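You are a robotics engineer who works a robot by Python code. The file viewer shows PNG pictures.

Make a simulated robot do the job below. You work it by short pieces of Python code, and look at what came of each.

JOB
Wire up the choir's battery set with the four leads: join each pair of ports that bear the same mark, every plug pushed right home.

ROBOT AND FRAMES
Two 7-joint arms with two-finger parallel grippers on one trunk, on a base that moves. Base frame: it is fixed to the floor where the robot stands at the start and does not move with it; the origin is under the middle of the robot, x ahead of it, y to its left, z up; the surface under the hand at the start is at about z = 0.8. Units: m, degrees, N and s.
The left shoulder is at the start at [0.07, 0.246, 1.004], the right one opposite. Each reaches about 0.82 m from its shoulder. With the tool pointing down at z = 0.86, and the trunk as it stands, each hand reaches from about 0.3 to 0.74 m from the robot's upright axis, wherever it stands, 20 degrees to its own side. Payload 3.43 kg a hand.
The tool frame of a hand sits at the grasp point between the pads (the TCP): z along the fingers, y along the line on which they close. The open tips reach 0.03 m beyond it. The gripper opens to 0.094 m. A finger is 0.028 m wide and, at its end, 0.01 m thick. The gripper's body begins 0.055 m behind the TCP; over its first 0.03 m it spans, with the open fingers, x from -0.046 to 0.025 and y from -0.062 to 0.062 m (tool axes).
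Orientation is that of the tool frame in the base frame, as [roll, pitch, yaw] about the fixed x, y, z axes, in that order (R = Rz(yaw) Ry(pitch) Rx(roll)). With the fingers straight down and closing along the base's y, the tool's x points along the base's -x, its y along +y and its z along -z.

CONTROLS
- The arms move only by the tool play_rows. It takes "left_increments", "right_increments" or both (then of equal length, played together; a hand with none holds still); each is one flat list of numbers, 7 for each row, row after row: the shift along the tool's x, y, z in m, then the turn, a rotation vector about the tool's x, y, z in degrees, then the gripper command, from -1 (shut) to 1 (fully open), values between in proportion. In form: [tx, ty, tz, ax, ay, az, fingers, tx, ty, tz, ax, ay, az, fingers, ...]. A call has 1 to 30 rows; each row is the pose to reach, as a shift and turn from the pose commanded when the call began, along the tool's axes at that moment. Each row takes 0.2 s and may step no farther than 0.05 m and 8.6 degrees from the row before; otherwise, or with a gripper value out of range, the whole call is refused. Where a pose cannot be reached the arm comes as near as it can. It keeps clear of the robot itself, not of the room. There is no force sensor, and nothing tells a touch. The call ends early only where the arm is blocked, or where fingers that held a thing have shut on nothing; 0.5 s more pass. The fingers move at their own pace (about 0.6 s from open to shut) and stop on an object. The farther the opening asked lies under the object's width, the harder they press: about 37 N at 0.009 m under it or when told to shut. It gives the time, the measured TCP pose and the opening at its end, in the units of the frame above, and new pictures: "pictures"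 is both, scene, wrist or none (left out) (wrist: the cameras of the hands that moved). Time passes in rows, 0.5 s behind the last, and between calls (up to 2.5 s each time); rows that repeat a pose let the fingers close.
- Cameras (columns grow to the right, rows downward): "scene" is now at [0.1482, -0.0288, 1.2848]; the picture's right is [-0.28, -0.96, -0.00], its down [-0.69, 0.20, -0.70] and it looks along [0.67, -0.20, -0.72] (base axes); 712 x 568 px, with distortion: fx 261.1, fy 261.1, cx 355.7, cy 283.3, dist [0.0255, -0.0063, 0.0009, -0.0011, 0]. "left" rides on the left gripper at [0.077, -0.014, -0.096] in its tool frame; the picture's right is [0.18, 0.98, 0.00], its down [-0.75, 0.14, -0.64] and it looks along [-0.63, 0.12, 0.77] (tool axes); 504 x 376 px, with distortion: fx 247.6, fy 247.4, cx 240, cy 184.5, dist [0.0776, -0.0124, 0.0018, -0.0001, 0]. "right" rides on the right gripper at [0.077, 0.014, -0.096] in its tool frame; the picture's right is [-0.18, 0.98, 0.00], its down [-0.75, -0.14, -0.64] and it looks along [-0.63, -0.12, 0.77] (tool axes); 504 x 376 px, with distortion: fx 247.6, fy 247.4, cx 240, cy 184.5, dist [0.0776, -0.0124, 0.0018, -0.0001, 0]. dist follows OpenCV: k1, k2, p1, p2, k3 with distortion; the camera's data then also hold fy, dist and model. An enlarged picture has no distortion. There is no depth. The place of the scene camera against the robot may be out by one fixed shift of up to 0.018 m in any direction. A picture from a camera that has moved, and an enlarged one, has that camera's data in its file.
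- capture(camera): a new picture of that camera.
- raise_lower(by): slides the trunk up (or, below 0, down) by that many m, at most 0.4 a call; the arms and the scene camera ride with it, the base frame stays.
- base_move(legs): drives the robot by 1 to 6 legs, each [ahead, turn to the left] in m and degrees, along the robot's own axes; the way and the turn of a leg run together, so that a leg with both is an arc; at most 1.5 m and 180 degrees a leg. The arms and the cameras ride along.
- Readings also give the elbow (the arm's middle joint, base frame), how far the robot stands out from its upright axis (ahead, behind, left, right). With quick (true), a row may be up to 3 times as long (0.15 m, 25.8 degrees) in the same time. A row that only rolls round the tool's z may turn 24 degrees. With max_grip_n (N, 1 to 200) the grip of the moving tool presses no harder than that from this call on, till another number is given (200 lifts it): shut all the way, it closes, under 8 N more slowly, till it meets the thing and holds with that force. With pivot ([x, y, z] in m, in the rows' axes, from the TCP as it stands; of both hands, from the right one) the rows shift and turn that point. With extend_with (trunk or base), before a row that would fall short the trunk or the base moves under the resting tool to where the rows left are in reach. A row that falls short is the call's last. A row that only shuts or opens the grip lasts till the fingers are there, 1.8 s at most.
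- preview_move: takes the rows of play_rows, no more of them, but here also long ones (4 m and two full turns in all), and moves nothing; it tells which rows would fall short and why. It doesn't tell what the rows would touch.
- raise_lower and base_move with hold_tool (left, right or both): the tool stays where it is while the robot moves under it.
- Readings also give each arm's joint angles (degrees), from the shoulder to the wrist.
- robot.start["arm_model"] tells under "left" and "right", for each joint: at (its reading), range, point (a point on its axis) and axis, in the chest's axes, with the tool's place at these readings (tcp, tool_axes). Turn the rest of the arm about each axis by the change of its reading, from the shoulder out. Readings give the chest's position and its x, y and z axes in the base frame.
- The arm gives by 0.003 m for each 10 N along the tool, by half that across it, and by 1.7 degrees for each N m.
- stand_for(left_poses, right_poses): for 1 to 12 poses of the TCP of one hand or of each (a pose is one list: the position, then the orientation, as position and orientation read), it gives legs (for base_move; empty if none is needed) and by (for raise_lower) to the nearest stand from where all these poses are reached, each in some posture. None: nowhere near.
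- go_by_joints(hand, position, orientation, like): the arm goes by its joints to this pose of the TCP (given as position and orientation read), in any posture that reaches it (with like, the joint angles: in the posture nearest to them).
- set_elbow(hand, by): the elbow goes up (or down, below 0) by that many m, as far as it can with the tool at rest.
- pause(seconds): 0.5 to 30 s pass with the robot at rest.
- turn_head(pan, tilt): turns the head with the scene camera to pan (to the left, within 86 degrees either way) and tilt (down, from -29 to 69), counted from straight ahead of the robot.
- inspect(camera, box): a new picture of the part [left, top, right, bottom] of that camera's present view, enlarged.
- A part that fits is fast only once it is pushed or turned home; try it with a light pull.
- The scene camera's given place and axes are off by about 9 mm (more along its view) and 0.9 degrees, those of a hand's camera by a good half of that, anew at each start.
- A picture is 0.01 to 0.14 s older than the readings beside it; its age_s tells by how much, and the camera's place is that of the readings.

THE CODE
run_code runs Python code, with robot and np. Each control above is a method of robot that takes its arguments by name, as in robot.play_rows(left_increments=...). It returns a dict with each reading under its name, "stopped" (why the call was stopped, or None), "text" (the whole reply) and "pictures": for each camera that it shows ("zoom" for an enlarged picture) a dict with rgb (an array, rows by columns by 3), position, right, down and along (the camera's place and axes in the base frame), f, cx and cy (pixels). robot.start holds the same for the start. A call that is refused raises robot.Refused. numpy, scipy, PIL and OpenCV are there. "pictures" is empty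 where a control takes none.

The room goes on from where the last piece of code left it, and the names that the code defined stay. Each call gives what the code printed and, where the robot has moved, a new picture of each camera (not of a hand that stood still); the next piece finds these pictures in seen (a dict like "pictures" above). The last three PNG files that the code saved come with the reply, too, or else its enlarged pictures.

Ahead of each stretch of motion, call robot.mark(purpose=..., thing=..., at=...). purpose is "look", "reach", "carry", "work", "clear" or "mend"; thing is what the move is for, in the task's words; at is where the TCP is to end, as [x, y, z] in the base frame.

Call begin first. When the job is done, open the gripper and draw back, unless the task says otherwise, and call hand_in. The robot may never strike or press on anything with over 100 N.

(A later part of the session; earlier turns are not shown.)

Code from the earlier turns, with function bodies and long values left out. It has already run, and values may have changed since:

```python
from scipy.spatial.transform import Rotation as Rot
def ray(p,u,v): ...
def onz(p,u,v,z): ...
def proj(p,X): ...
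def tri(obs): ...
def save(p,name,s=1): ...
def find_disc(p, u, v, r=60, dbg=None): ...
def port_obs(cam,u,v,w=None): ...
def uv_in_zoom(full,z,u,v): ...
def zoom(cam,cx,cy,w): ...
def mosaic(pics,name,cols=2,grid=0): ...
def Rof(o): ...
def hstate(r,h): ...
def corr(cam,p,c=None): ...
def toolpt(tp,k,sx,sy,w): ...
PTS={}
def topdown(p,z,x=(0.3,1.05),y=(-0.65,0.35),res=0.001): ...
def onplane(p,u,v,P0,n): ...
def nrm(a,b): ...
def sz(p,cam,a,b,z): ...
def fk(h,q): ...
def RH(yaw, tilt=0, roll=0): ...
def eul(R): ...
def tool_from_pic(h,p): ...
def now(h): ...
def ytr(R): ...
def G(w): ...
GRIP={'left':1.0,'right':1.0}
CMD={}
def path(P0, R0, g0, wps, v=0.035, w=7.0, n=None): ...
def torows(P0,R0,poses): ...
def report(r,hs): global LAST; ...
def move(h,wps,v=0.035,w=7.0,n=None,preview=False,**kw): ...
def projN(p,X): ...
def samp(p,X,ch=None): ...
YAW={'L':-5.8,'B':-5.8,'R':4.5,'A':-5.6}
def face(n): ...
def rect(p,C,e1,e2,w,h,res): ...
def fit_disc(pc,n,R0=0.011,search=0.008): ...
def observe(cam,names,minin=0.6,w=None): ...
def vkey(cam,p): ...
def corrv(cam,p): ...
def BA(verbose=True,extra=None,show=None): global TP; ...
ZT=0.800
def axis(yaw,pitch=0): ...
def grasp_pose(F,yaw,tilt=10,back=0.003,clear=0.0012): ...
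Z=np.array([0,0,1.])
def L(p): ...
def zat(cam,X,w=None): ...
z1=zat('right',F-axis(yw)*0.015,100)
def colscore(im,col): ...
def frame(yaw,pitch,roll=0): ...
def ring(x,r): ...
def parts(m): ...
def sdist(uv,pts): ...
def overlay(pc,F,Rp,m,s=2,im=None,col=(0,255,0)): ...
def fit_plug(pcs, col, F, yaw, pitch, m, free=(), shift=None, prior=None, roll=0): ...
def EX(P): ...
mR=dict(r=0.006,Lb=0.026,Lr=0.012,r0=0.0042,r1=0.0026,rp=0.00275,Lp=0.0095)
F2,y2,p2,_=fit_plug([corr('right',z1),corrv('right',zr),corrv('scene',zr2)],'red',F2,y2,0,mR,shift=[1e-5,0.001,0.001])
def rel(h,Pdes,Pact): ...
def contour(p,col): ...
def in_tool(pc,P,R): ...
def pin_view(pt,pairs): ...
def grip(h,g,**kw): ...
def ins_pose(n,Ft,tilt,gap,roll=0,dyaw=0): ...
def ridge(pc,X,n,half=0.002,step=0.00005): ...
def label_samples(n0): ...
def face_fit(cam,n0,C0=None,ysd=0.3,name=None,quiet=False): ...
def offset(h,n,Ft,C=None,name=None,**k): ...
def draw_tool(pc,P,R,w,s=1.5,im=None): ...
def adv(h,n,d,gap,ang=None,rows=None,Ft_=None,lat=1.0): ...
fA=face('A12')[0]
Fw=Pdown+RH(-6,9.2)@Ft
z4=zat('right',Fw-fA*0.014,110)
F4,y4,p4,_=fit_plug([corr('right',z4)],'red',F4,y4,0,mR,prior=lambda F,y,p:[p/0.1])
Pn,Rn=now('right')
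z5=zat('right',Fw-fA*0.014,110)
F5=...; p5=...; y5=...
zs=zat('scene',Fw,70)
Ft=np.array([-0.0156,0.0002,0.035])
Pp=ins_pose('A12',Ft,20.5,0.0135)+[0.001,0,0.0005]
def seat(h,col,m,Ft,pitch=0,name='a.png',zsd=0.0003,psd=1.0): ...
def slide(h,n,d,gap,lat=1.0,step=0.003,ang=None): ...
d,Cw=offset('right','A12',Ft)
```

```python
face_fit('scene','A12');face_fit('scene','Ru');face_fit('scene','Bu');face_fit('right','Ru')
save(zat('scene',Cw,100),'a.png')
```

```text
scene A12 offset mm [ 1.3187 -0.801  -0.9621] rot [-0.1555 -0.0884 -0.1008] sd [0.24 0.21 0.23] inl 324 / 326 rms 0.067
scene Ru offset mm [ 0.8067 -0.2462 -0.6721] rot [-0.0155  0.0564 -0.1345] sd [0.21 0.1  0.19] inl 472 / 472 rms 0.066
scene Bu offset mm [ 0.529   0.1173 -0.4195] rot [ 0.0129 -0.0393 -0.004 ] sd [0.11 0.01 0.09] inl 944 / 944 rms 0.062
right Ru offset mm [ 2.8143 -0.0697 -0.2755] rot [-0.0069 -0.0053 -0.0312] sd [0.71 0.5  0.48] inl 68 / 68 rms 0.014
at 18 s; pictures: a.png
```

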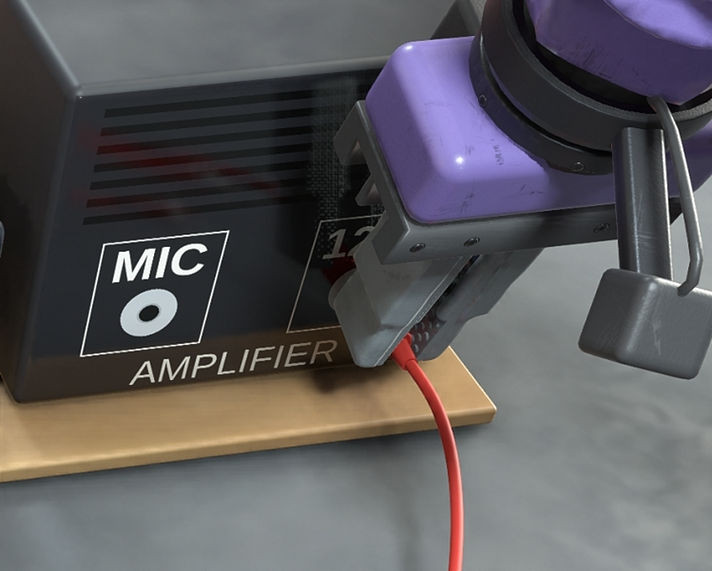

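```python
def push(h,n,dist,lat=(0,0),rows=None):
    f,e1,e2=face(n); P0,R0=CMD[h]; N=rows or max(2,int(np.ceil(abs(dist)/0.002)))
    ps=[(P0+e1*lat[0]+e2*lat[1]+f*dist*(k+1)/N,R0,GRIP[h]) for k in range(N)]
    r=robot.play_rows(**{h+'_increments':torows(P0,R0,ps)}); CMD[h]=ps[-1][:2]; report(r,[h])
    if r['stopped']: print(r['text']); CMD[h]=now(h)
    return r
r=push('right','A12',0.0035)
d,Cw=offset('right','A12',Ft); seat('right','red',mR,Ft)
```

```text
stopped: None t 19.0 chest [0.0574, 0.0, 1.0046]
right cam-pose [ 0.632  -0.4295  0.8773] [-6.0867 19.6774 -0.1141] read [0.6318, -0.4289, 0.8771] w 0.0105 q [124.4, 68.3, 55.4, 91.8, -63.1, -83.0, 51.1] elbow [0.242, -0.5063, 1.0631]
   cmd [ 0.6366 -0.4297  0.877 ] [-6.1 20.5  0. ]
right A12 offset mm [ 0.4302 -0.9246 -0.0747] rot [-0.002  -0.2215  0.1311] sd [0.17 0.02 0.09] inl 292 / 293 rms 0.065
port - plug front: fwd 5.04 right -0.02 up -0.29 mm hand [-6.0867 19.6774 -0.1141] face yaw -5.96
F [ 0.6586 -0.4321  0.8496] yaw -5.60 pitch 0.43 sd [0.2  0.1  0.21 0.18 0.21] {} shifts [ 0.0002 -0.0001] [270]
seat [-0.0158  0.0002  0.0351] was [-0.0156  0.0002  0.035 ]
at 19 s; pictures: scene, a.png
```

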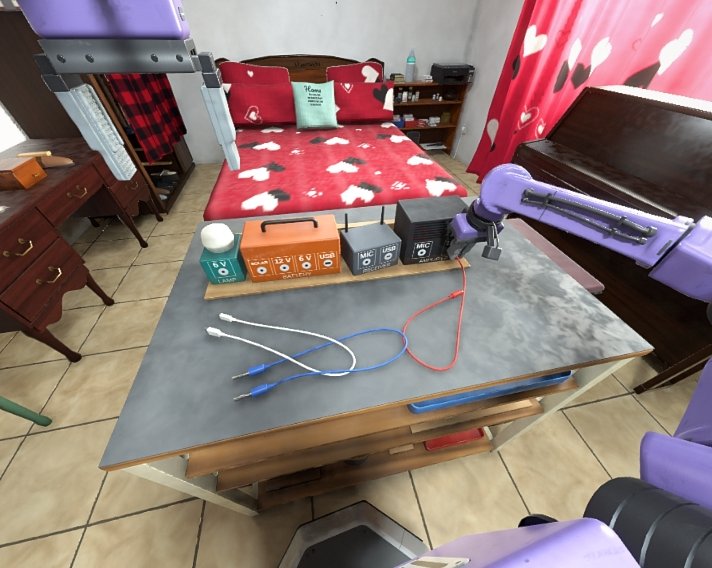

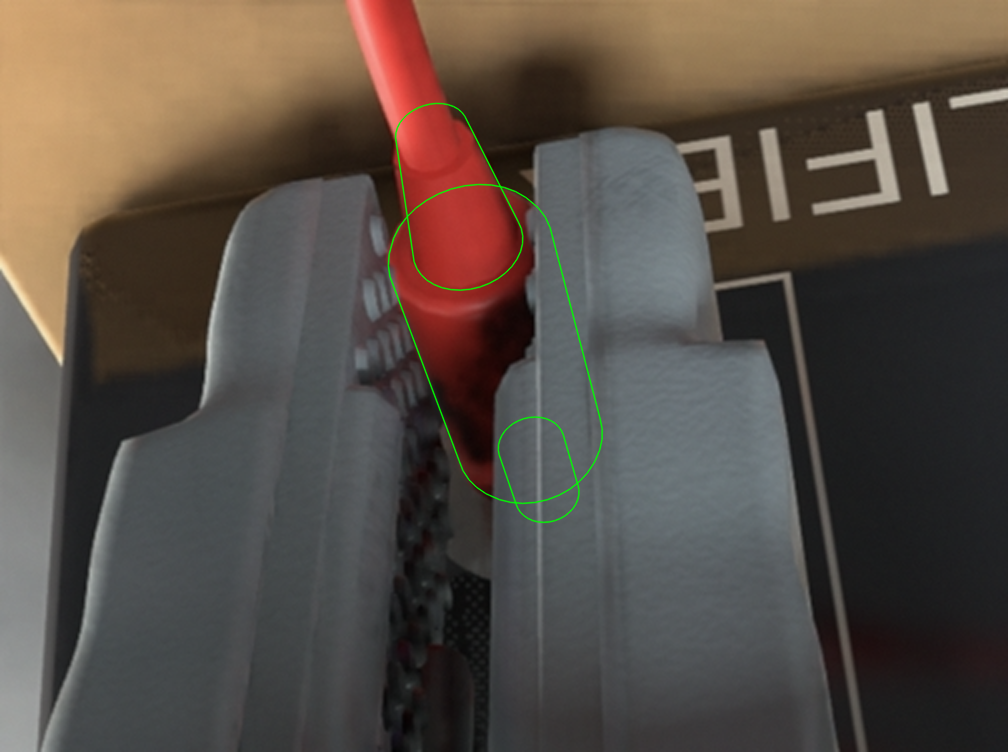

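```python
r=push('right','A12',0.0035,lat=(0,-0.0002))
d,Cw=offset('right','A12',Ft); seat('right','red',mR,Ft)
```

```text
stopped: None t 19.7 chest [0.0577, 0.0, 1.0046]
right cam-pose [ 0.6366 -0.4301  0.8773] [-6.2231 19.7379 -0.145 ] read [0.6353, -0.4299, 0.8778] w 0.0105 q [124.0, 67.7, 55.5, 90.8, -63.0, -82.6, 50.7] elbow [0.2473, -0.5058, 1.0642]
   cmd [ 0.6401 -0.4301  0.8768] [-6.1 20.5  0. ]
right A12 offset mm [ 1.2147 -1.2392 -0.151 ] rot [ 0.0257 -0.2187  0.0586] sd [0.17 0.02 0.1 ] inl 290 / 290 rms 0.068
port - plug front: fwd 1.18 right 0.04 up -0.42 mm hand [-6.2231 19.7379 -0.145 ] face yaw -6.04
F [ 0.6631 -0.4327  0.8496] yaw -5.62 pitch 0.19 sd [0.34 0.13 0.22 0.17 0.64] {} shifts [ 0.0002 -0.0001] [254]
seat [-0.0157  0.0003  0.0351] was [-0.0156  0.0002  0.035 ]
at 20 s; pictures: scene, right, a.png
```

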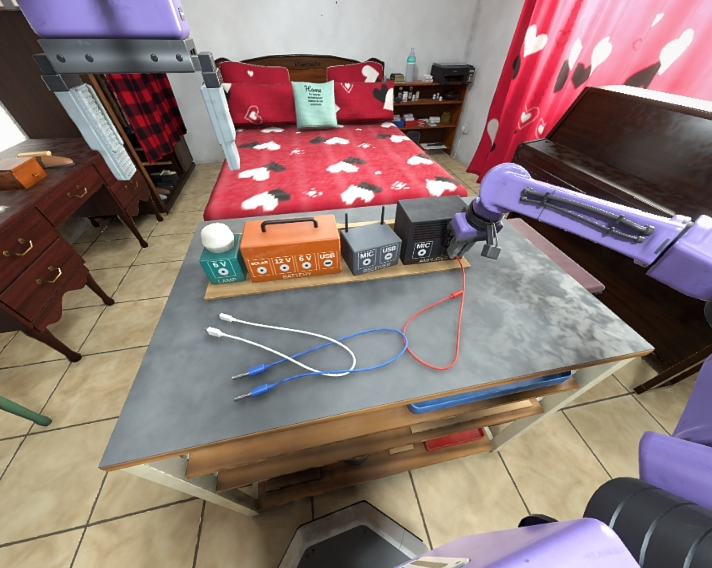

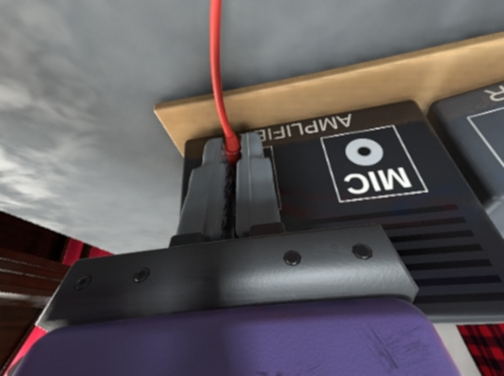

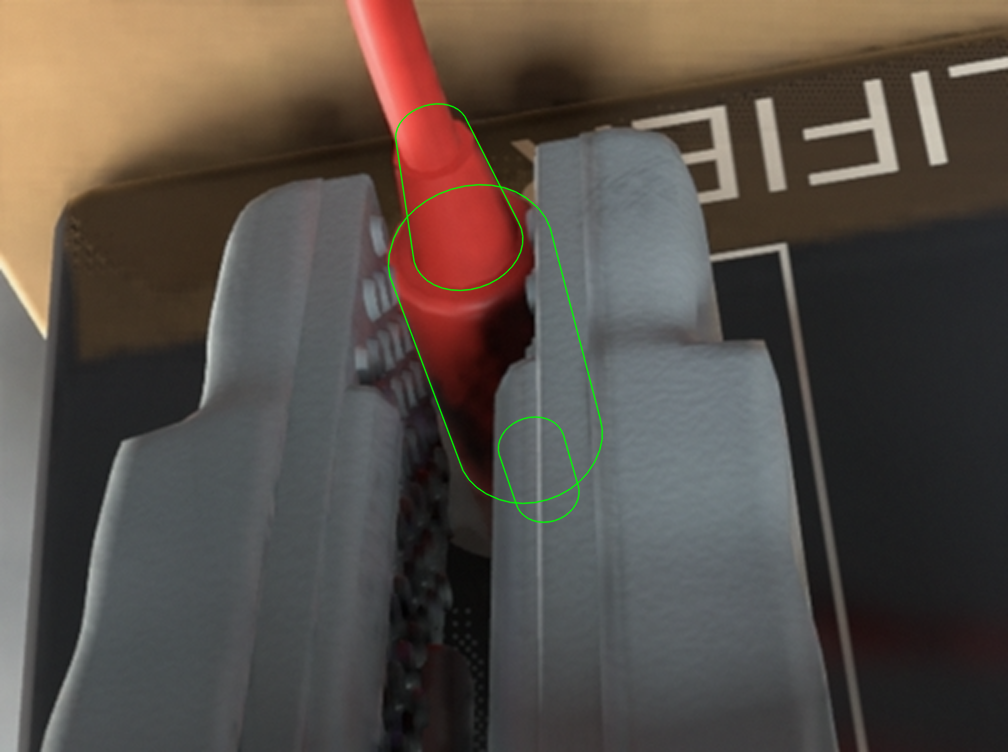

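```python
r=push('right','A12',0.0035,lat=(0,-0.0002))
d,Cw=offset('right','A12',Ft); seat('right','red',mR,Ft)
```

```text
stopped: None t 20.3 chest [0.0546, 0.0002, 1.0047]
right cam-pose [ 0.6363 -0.4285  0.8784] [-6.0364 19.4372  0.0089] read [0.6357, -0.4298, 0.8781] w 0.0105 q [123.7, 67.0, 55.5, 89.9, -62.2, -82.7, 50.2] elbow [0.2504, -0.5007, 1.0639]
   cmd [ 0.6435 -0.4305  0.8766] [-6.1 20.5  0. ]
right A12 offset mm [0.3066 0.4793 0.8599] rot [ 0.0677 -0.2714  0.1238] sd [0.17 0.02 0.1 ] inl 290 / 291 rms 0.068
port - plug front: fwd 0.74 right 0.08 up -0.38 mm hand [-6.0364 19.4372  0.0089] face yaw -5.97
F [ 0.6627 -0.431   0.8506] yaw -5.52 pitch 0.32 sd [0.33 0.12 0.22 0.16 0.62] {} shifts [ 0.0002 -0.    ] [261]
seat [-0.0158  0.0003  0.035 ] was [-0.0156  0.0002  0.035 ]
at 20 s; pictures: scene, a.png
```

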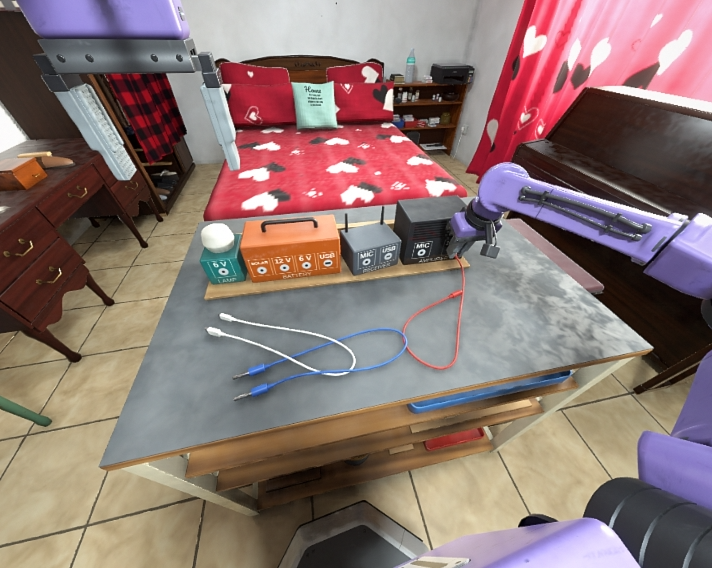

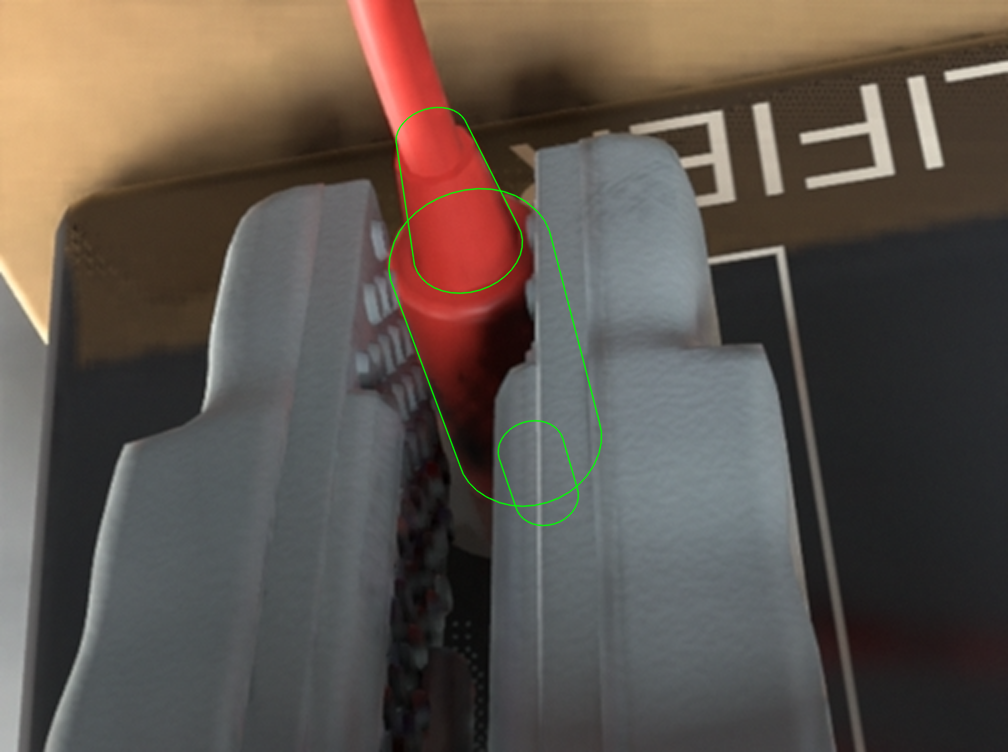

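```python
r=push('right','A12',-0.0095,rows=3)
d,Cw=offset('right','A12',Ft); seat('right','red',mR,Ft)
```

```text
stopped: None t 21.2 chest [0.0584, -0.0003, 1.0045]
right cam-pose [ 0.6362 -0.4301  0.8768] [-6.2424 20.3408 -0.1925] read [0.6352, -0.4295, 0.8775] w 0.0105 q [124.6, 68.4, 55.2, 91.9, -63.9, -82.1, 51.2] elbow [0.2476, -0.5067, 1.0618]
   cmd [ 0.6341 -0.4295  0.8766] [-6.1 20.5  0. ]
right A12 offset mm [ 0.8319 -1.4137 -0.4406] rot [-0.0295 -0.3181  0.0079] sd [0.17 0.02 0.1 ] inl 289 / 290 rms 0.068
port - plug front: fwd 0.97 right 0.12 up -0.41 mm hand [-6.2424 20.3408 -0.1925] face yaw -6.09
F [ 0.6629 -0.4329  0.8493] yaw -5.85 pitch 0.69 sd [0.34 0.13 0.22 0.16 0.64] {} shifts [ 0.0001 -0.    ] [257]
seat [-0.0156  0.0003  0.0351] was [-0.0156  0.0002  0.035 ]
at 21 s; pictures: scene, left, a.png
```

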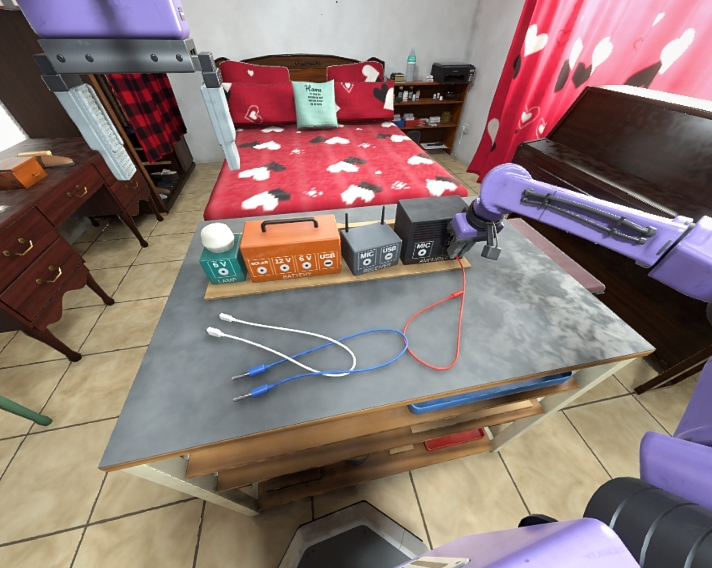

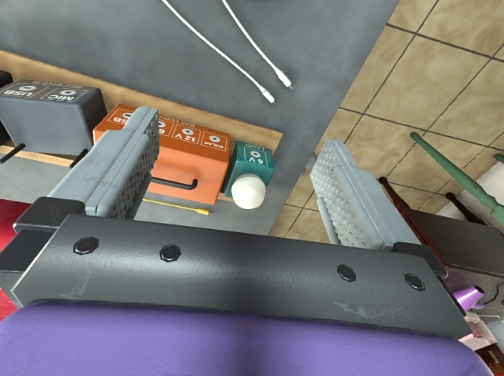

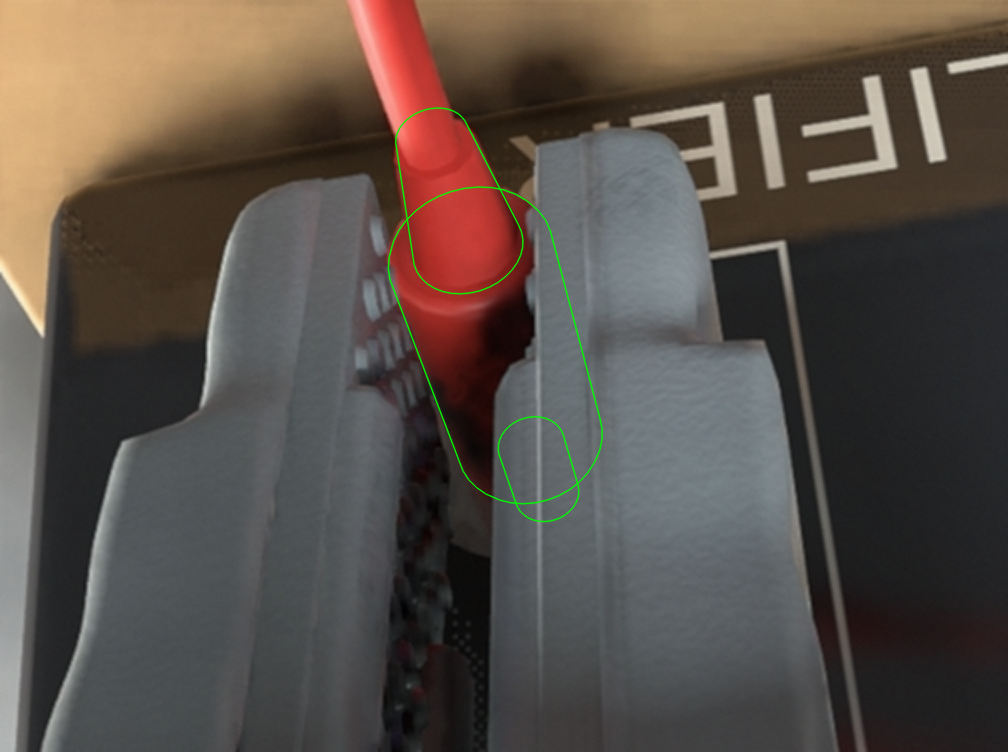

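```python
robot.mark(purpose='clear',thing='red plug in amplifier 12 V',at=L(CMD['right'][0]-fA*0.03+0.03*Z))
r=grip('right',G(0.03))
def check(h,n,col,m,name='a.png'):
    Cw,rot=face_fit(h,n); f,e1,e2=face(n); z=zat(h,Cw-f*0.012,100); pcs=[corr(h,z)]
    F,y,p,_=fit_plug(pcs,col,Cw,YAW[n[0]],0,m,prior=lambda F,y,p:[p/1,(F-Cw)[2]/0.0002])
    print('gap %.2f right %.2f up %.2f'%tuple(1e3*np.array([f,e1,e2])@(Cw-F)))
    save(overlay(pcs[0],Cw,frame(YAW[n[0]],0),m),name); return z
z=check('right','A12','red',mR); save(z,'b.png',2)
zs=zat('scene',PTS['r1t'],70); d_=PTS['r1t']-PTS['r1r']; y1=np.degrees(np.arctan2(d_[1],d_[0]))
F1,y1,_,_=fit_plug([corr('scene',zs)],'red',PTS['r1t']-axis(y1)*0.0095,y1,0,mR,prior=lambda F,y,p:[p/0.1,(F[2]-0.806)/0.0001]); save(overlay(corr('scene',zs),F1,frame(y1,0),mR,s=1),'c.png')
```

```text
stopped: None t 21.8 chest [0.0582, -0.0003, 1.0045]
right cam-pose [ 0.6358 -0.4296  0.8764] [-6.3288 20.586  -0.1552] read [0.6347, -0.4288, 0.8756] w 0.0298 q [124.6, 68.7, 55.1, 92.3, -64.3, -81.9, 51.3] elbow [0.2442, -0.5047, 1.0619]
   cmd [ 0.6341 -0.4295  0.8766] [-6.1 20.5  0. ]
right A12 offset mm [ 2.2062 -0.5167  0.6939] rot [ 0.0217 -0.2305  0.0093] sd [0.13 0.03 0.07] inl 310 / 319 rms 0.066
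F [ 0.6647 -0.4323  0.8502] yaw -5.82 pitch 1.42 sd [0.33 0.08 0.18 0.14 0.56] {} shifts [0.     0.0003] [273]
gap 0.39 right -0.10 up -0.09
F [ 0.5518 -0.4076  0.806 ] yaw -62.72 pitch -0.00 sd [0.16 0.15 0.1  0.34 0.1 ] {} shifts [-0.  0.] [57]
at 22 s; pictures: scene, right, a.png, b.png, c.png
```

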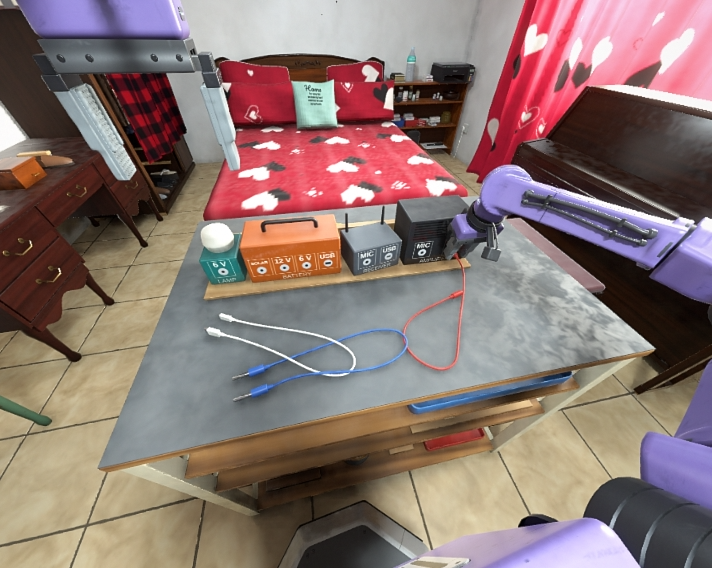

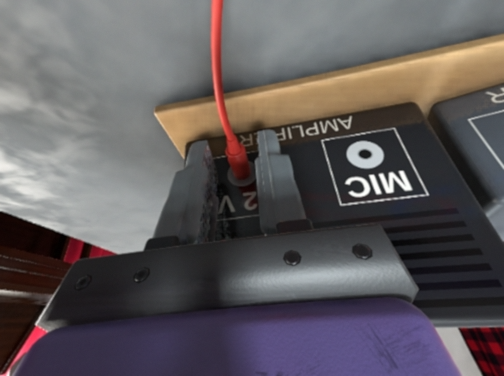

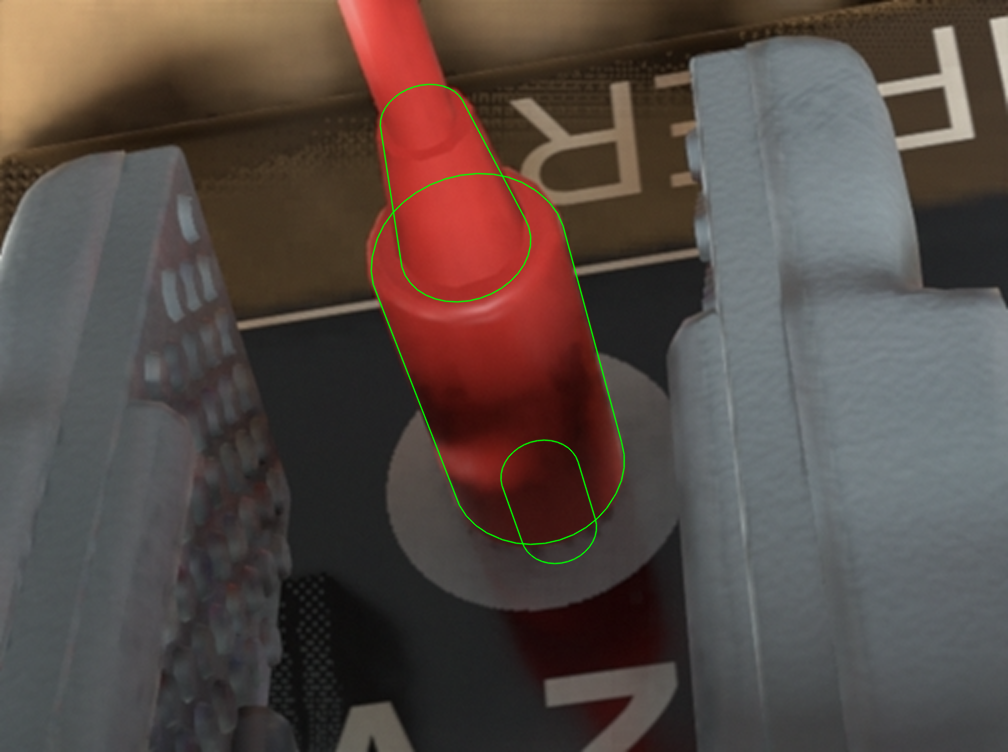

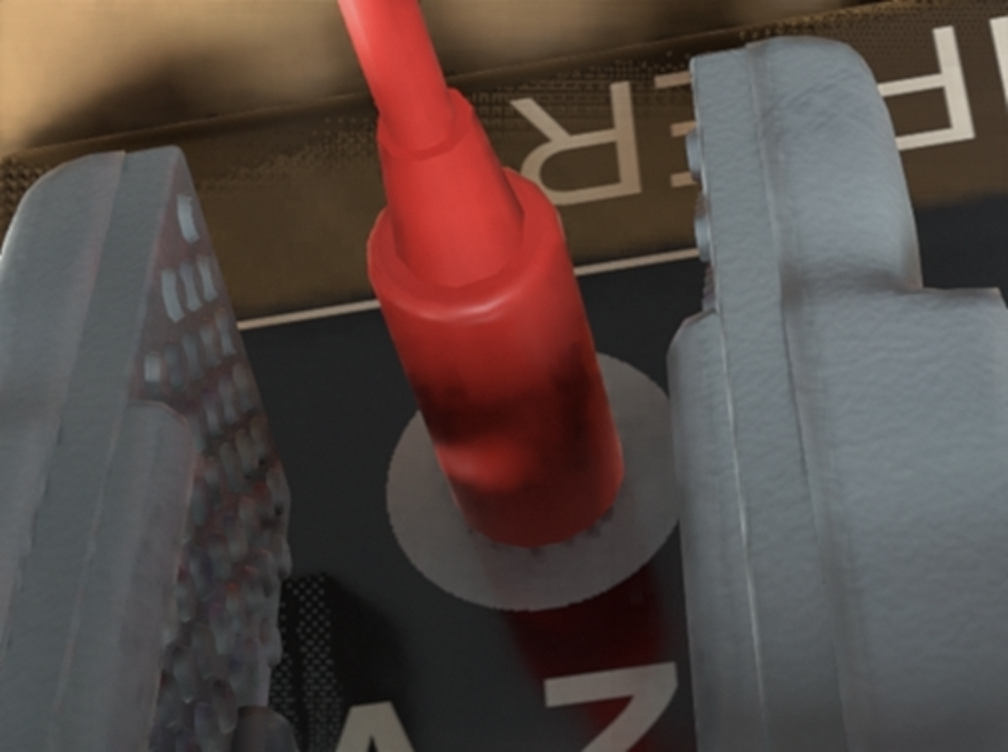

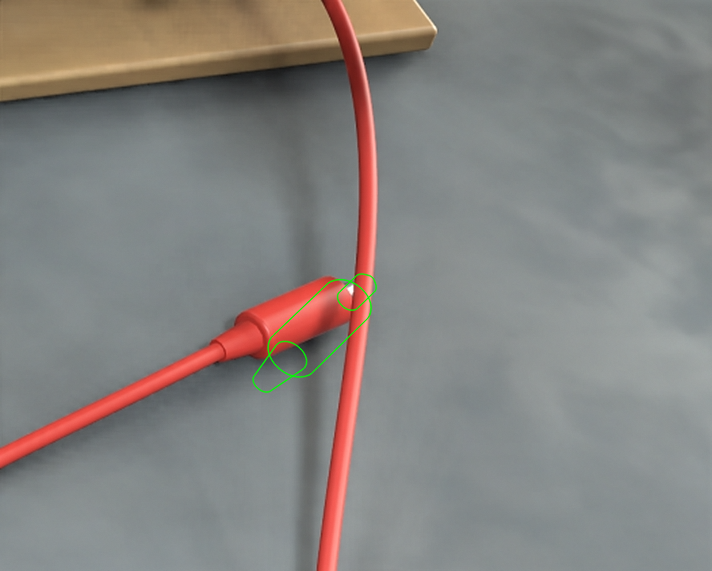

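```python
def from_px(pc,uvF,uvR,z):
    a,b=onz(pc,*uvF,z),onz(pc,*uvR,z); return a,np.degrees(np.arctan2((a-b)[1],(a-b)[0]))
pc=corr('scene',zs)
F1,y1=from_px(pc,(340,297),(219,351),0.806)
F1,y1,_,_=fit_plug([pc],'red',F1,y1,0,mR,prior=lambda F,y,p:[p/0.1,(F[2]-0.806)/0.0001]); save(overlay(pc,F1,frame(y1,0),mR,s=1),'c.png')
pr=corr('right',seen['right'])
o,d1=ray(pc,367,180);_,d2=ray(pc,355,330); nn=np.cross(d1,d2)
for uv in((219,0),(217,30),(217,60)): print(onplane(pr,*uv,o,nn))
```

```text
F [ 0.5529 -0.4049  0.806 ] yaw -79.28 pitch 0.03 sd [0.08 0.09 0.1  0.12 0.1 ] {} shifts [0.     0.0002] [426]
[ 0.5679 -0.4123  0.8393]
[ 0.5746 -0.4159  0.8441]
[ 0.5812 -0.4186  0.8512]
at 22 s; pictures: c.png
```

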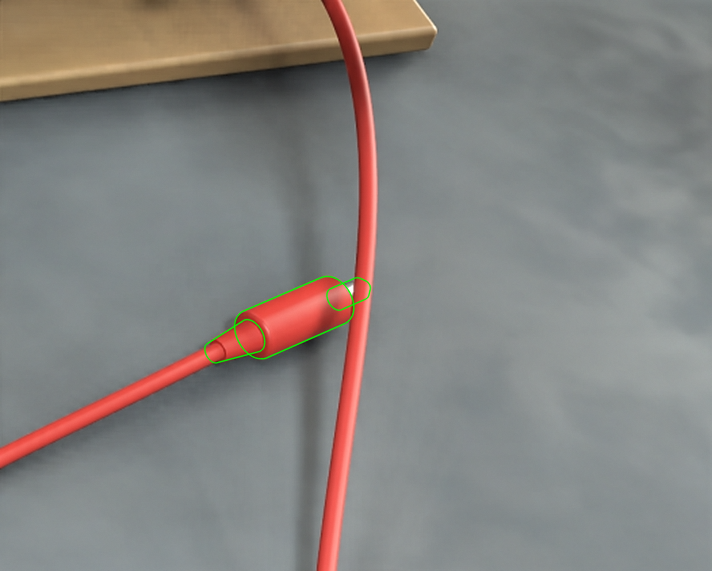

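```python
Pg=grasp_pose(F1,y1,tilt=13,clear=0.0012)
robot.mark(purpose='reach',thing='red lead, second plug',at=L(Pg))
P0=CMD['right'][0]
r=move('right',[(P0-fA*0.012+0.024*Z,(-6.1,20.5,0),G(0.03)),(P0-fA*0.05+0.032*Z+[0,0.015,0],(-35,17,0),G(0.03)),(Pg-axis(y1)*0.02+0.035*Z,(y1,13,0),G(0.028))],v=0.03)
zs=zat('scene',PTS['A12'],70); z1=zat('right',F1-axis(y1)*0.01,130)
F2,y2,p2,_=fit_plug([corr('right',z1)],'red',F1,y1,0,mR,prior=lambda F,y,p:[p/0.2,(F[2]-0.806)/0.0007]); save(overlay(corr('right',z1),F2,frame(y2,0),mR),'a.png'); save(zs,'b.png')
```

```text
Traceback (most recent call last):
  File "code40", line 5, in <module>
    r=move('right',[(P0-fA*0.012+0.024*Z,(-6.1,20.5,0),G(0.03)),(P0-fA*0.05+0.032*Z+[0,0.015,0],(-35,17,0),G(0.03)),(Pg-axis(y1)*0.02+0.035*Z,(y1,13,0),G(0.028))],v=0.03)
  File "code14", line 36, in move
    r=robot.play_rows(**{h+'_increments':rows},**kw)
Refused: row 4 steps farther than a row can; nothing moved
at 22 s; pictures: scene
```

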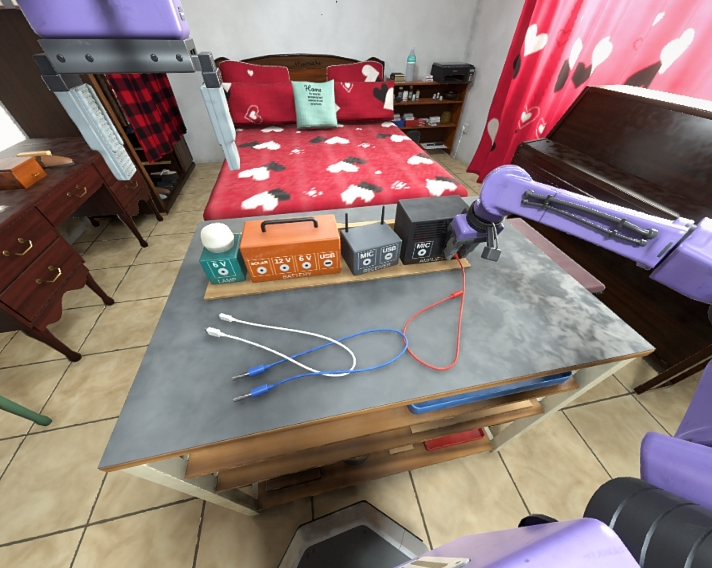

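```python
_path0=path
def path(P0,R0,g0,wps,v=0.035,w=7.0,n=None):
    ps=_path0(P0,R0,g0,wps,v,w,n)
    while True:
        q=[(P0,R0,g0)]+ps
        if all(np.linalg.norm(b[0]-a[0])<0.048 and np.degrees(Rot.from_matrix(a[1].T@b[1]).magnitude())<8.4 for a,b in zip(q,q[1:])): return ps
        ps=_path0(P0,R0,g0,wps,v,w,len(ps)+1)
r=move('right',[(P0-fA*0.012+0.024*Z,(-6.1,20.5,0),G(0.03)),(P0-fA*0.05+0.032*Z+[0,0.015,0],(-35,17,0),G(0.03)),(Pg-axis(y1)*0.02+0.035*Z,(y1,13,0),G(0.028))],v=0.03)
zs=zat('scene',PTS['A12'],70); z1=zat('right',F1-axis(y1)*0.01,130)
F2,y2,p2,_=fit_plug([corr('right',z1)],'red',F1,y1,0,mR,prior=lambda F,y,p:[p/0.2,(F[2]-0.806)/0.0007]); save(overlay(corr('right',z1),F2,frame(y2,0),mR),'a.png'); save(zs,'b.png')
```

```text
stopped: None t 25.3 chest [0.0581, -0.0004, 1.0045]
right cam-pose [ 0.5445 -0.3628  0.8695] [-79.2404  12.9584   0.0064] read [0.5431, -0.364, 0.8688] w 0.0298 q [137.5, 61.2, 41.7, 107.8, -51.0, -102.9, 148.5] elbow [0.2495, -0.492, 1.1059]
   cmd [ 0.5448 -0.3624  0.8685] [-79.2789  13.       0.    ]
F [ 0.5531 -0.4058  0.8063] yaw -79.42 pitch 0.29 sd [0.04 0.24 0.23 0.09 0.18] {} shifts [0.0001 0.0003] [476]
at 25 s; pictures: scene, right, a.png, b.png
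```

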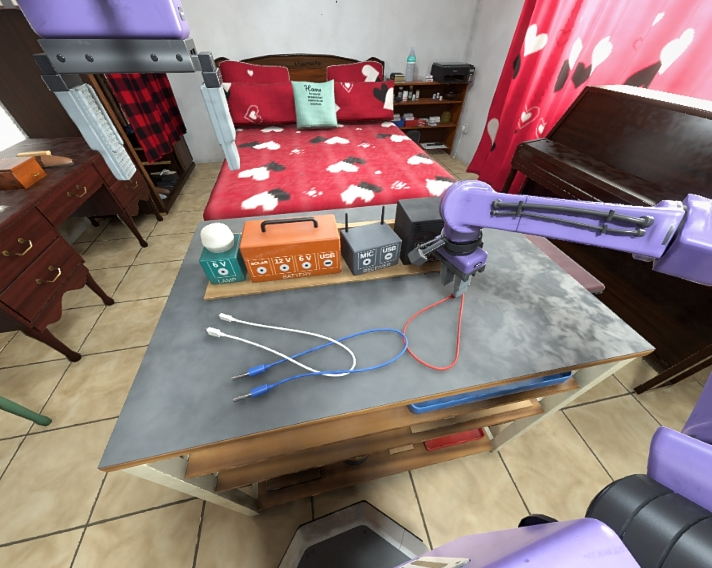

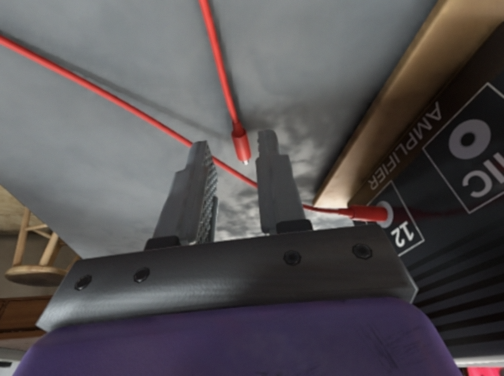

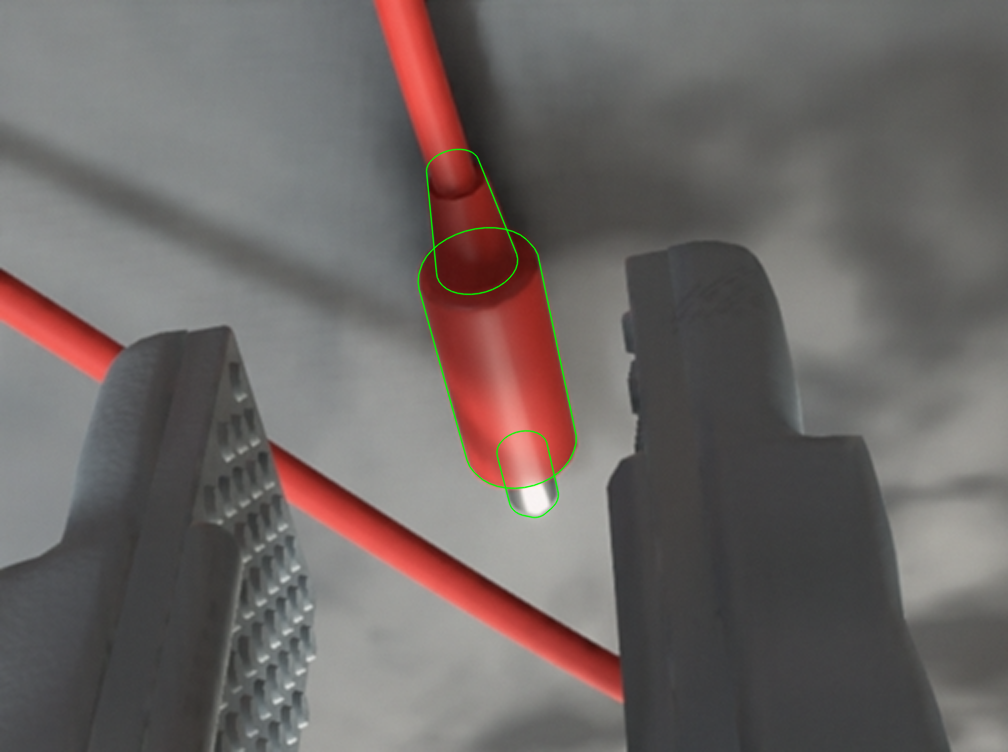

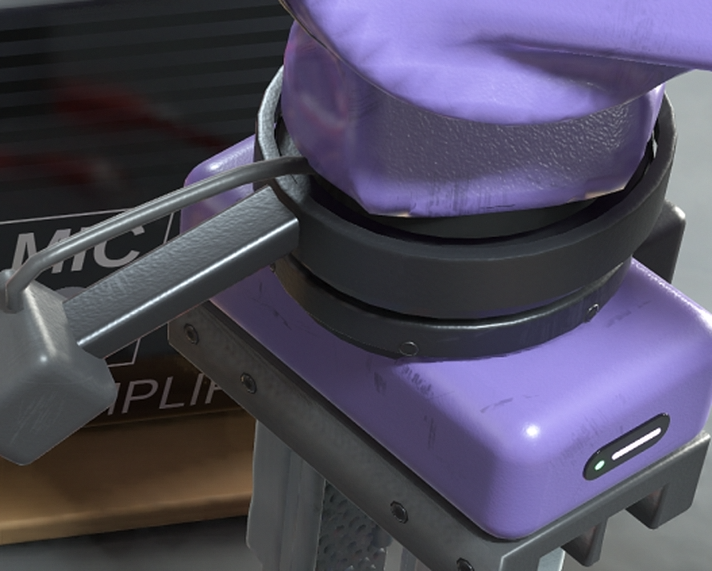

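```python
pr=corr('right',seen['right'])
o,d1=ray(pc,367,180);_,d2=ray(pc,355,330); nn=np.cross(d1,d2)
for uv in((160,127),(190,144),(220,163),(255,185)):
    X=onplane(pr,*uv,o,nn); print(X,frame(y2,0).T@(X-F2))
save(zoom('right',375,213,70),'a.png',2)
```

```text
[ 0.495  -0.3664  0.8154] [-0.0494 -0.0498  0.0091]
[ 0.5134 -0.3786  0.8194] [-0.034  -0.034   0.0131]
[ 0.534  -0.3914  0.8267] [-0.0177 -0.0162  0.0204]
[ 0.56   -0.4077  0.8357] [0.0031 0.0064 0.0294]
at 25 s; pictures: a.png
```

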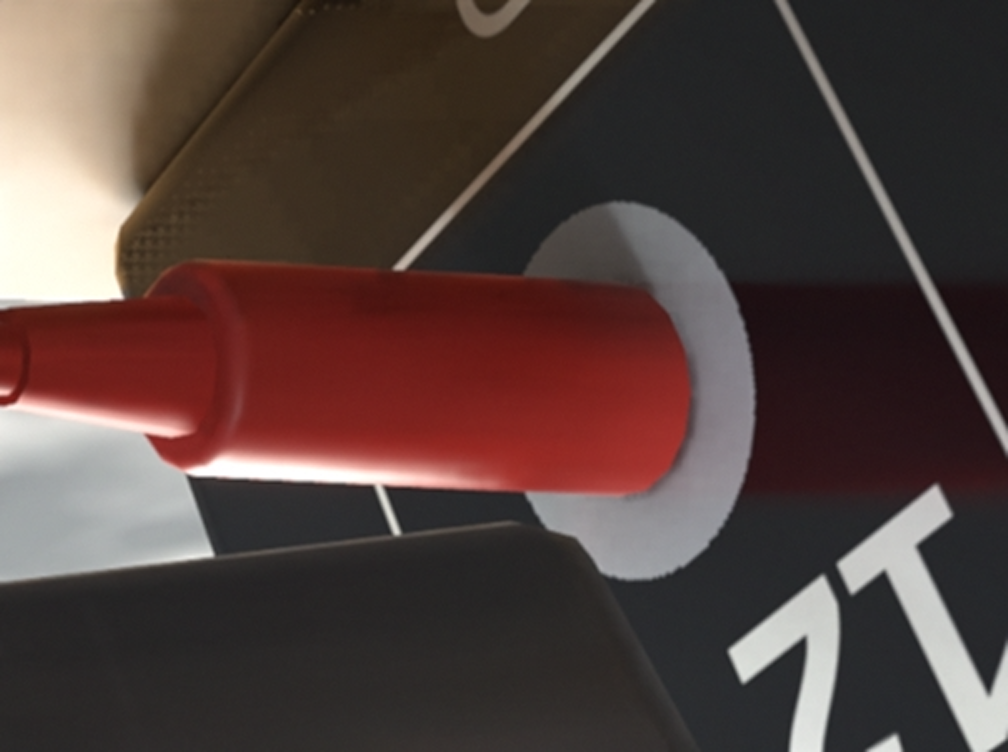

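```python
Pn,Rn=now('right'); a=axis(y2)
Pg=rel('right',grasp_pose(F2,y2,tilt=13,back=0.003,clear=F2[2]-0.806+0.0006),Pn)
r=move('right',[(Pg-a*0.031+0.012*Z,(y2,13,0),G(0.023)),(Pg-a*0.018+0.003*Z,(y2,13,0),G(0.023)),(Pg,(y2,13,0),G(0.023))],v=0.015)
def pre(h,col,m,F,yaw,name='a.png',w=115):
    P,R=now(h); z=zat(h,F-axis(yaw)*0.012,w)
    F,y,p,_=fit_plug([corr(h,z)],col,F,yaw,0,m,prior=lambda F_,y,p:[p/0.1,(F_[2]-ZT-m['r'])/0.0008])
    fc=P+R@[-0.0138,0,0.03]; rc=P+R@[0.0138,0,0.03]
    print('F in tool',R.T@(F-P),'ahead of corner %.1f'%((F-fc)@axis(y)*1e3),'rear corner over table %.1f'%((rc[2]-F[2]+m['r'])*1e3))
    save(overlay(corr(h,z),F,frame(y,p),m),name); return F,y,R.T@(F-P)
F3,y3,Ft=pre('right','red',mR,F2,y2); save(zat('scene',F3,80),'b.png')
```

```text
stopped: None t 26.9 chest [0.058, -0.0, 1.0045]
right cam-pose [ 0.551  -0.3829  0.8331] [-79.7161  13.0064  -0.0721] read [0.5499, -0.3818, 0.8321] w 0.0233 q [132.8, 63.2, 41.1, 106.1, -57.0, -98.2, 145.2] elbow [0.251, -0.4979, 1.0894]
   cmd [ 0.5492 -0.3826  0.8322] [-79.415  13.      0.   ]
F [ 0.5549 -0.4068  0.8063] yaw -80.34 pitch 0.05 sd [0.04 0.27 0.24 0.1  0.1 ] {} shifts [0.     0.0002] [308]
F in tool [-0.0176 -0.0004  0.0316] ahead of corner 4.0 rear corner over table 0.4
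at 27 s; pictures: scene, right, a.png, b.png
```

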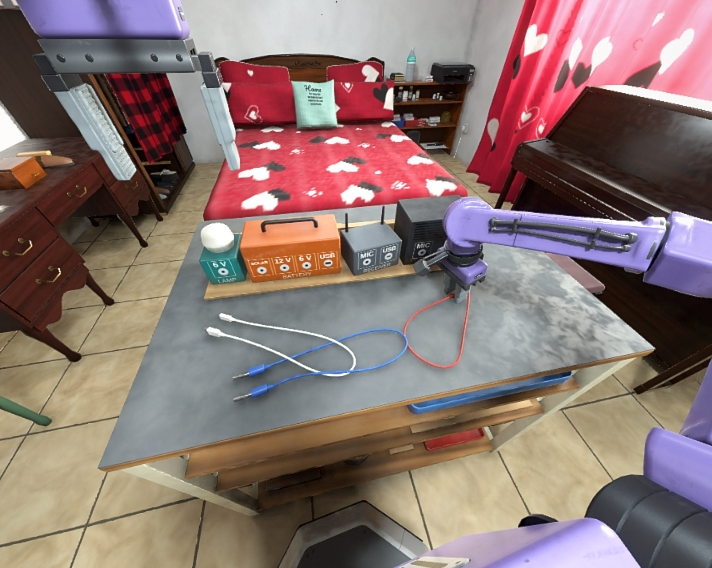

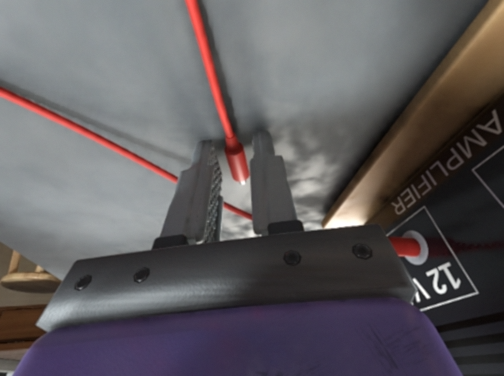

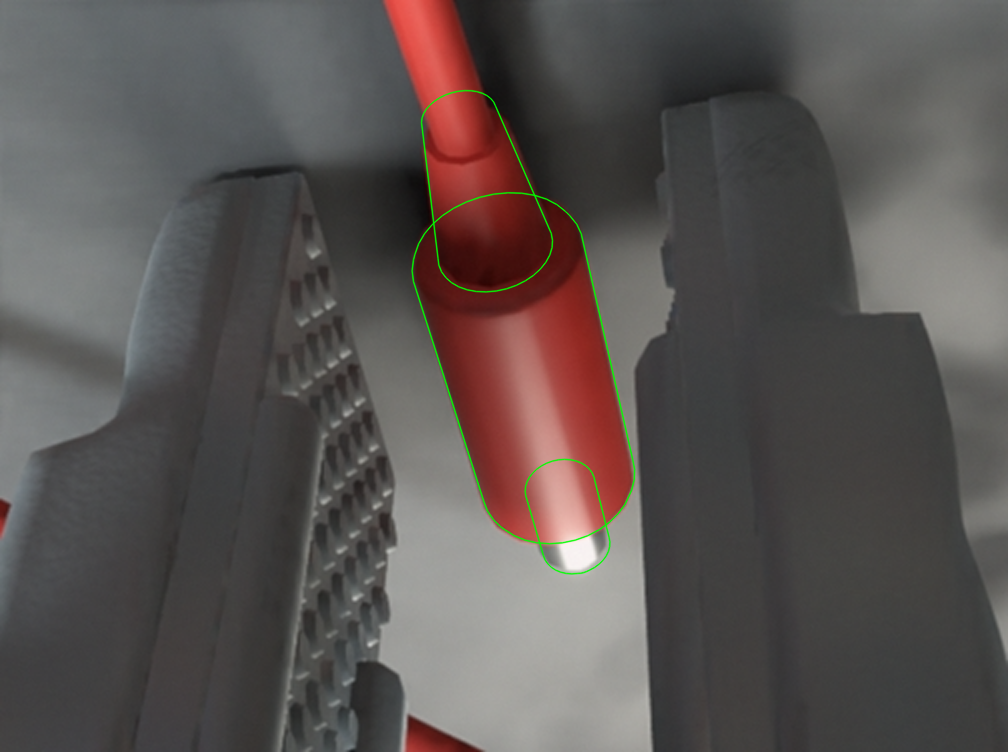

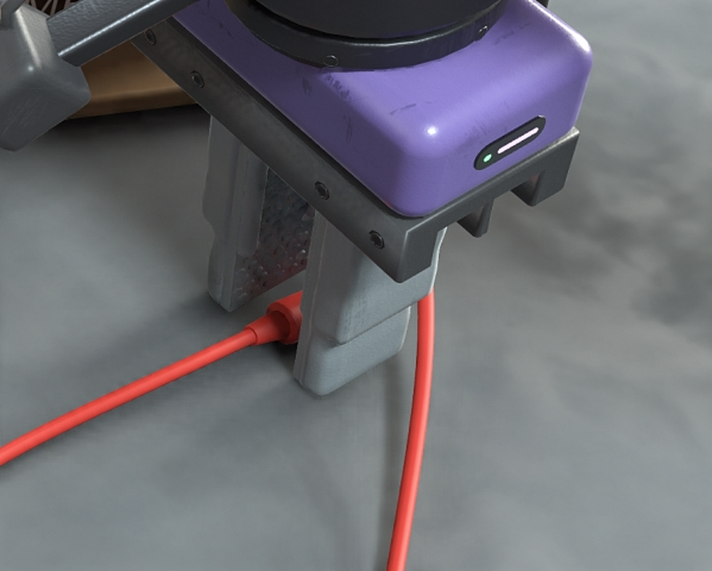

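```python
r=grip('right',-1)
F_,y_,p_=seat('right','red',mR,Ft,psd=0.3,zsd=0.0002)
```

```text
stopped: None t 27.5 chest [0.0582, -0.0002, 1.0045]
right cam-pose [ 0.5484 -0.3819  0.8318] [-79.7154  13.0031  -0.0005] read [0.5497, -0.3833, 0.8327] w 0.0109 q [132.9, 63.3, 41.0, 106.1, -57.0, -98.3, 145.1] elbow [0.251, -0.4979, 1.0894]
   cmd [ 0.5492 -0.3826  0.8322] [-79.415  13.      0.   ]
F [ 0.5529 -0.4054  0.805 ] yaw -79.67 pitch 0.32 sd [0.05 0.19 0.16 0.11 0.26] {} shifts [0.     0.0002] [318]
seat [-0.0173  0.0002  0.0315] was [-0.0176 -0.0004  0.0316]
at 28 s; pictures: scene, right, a.png
```

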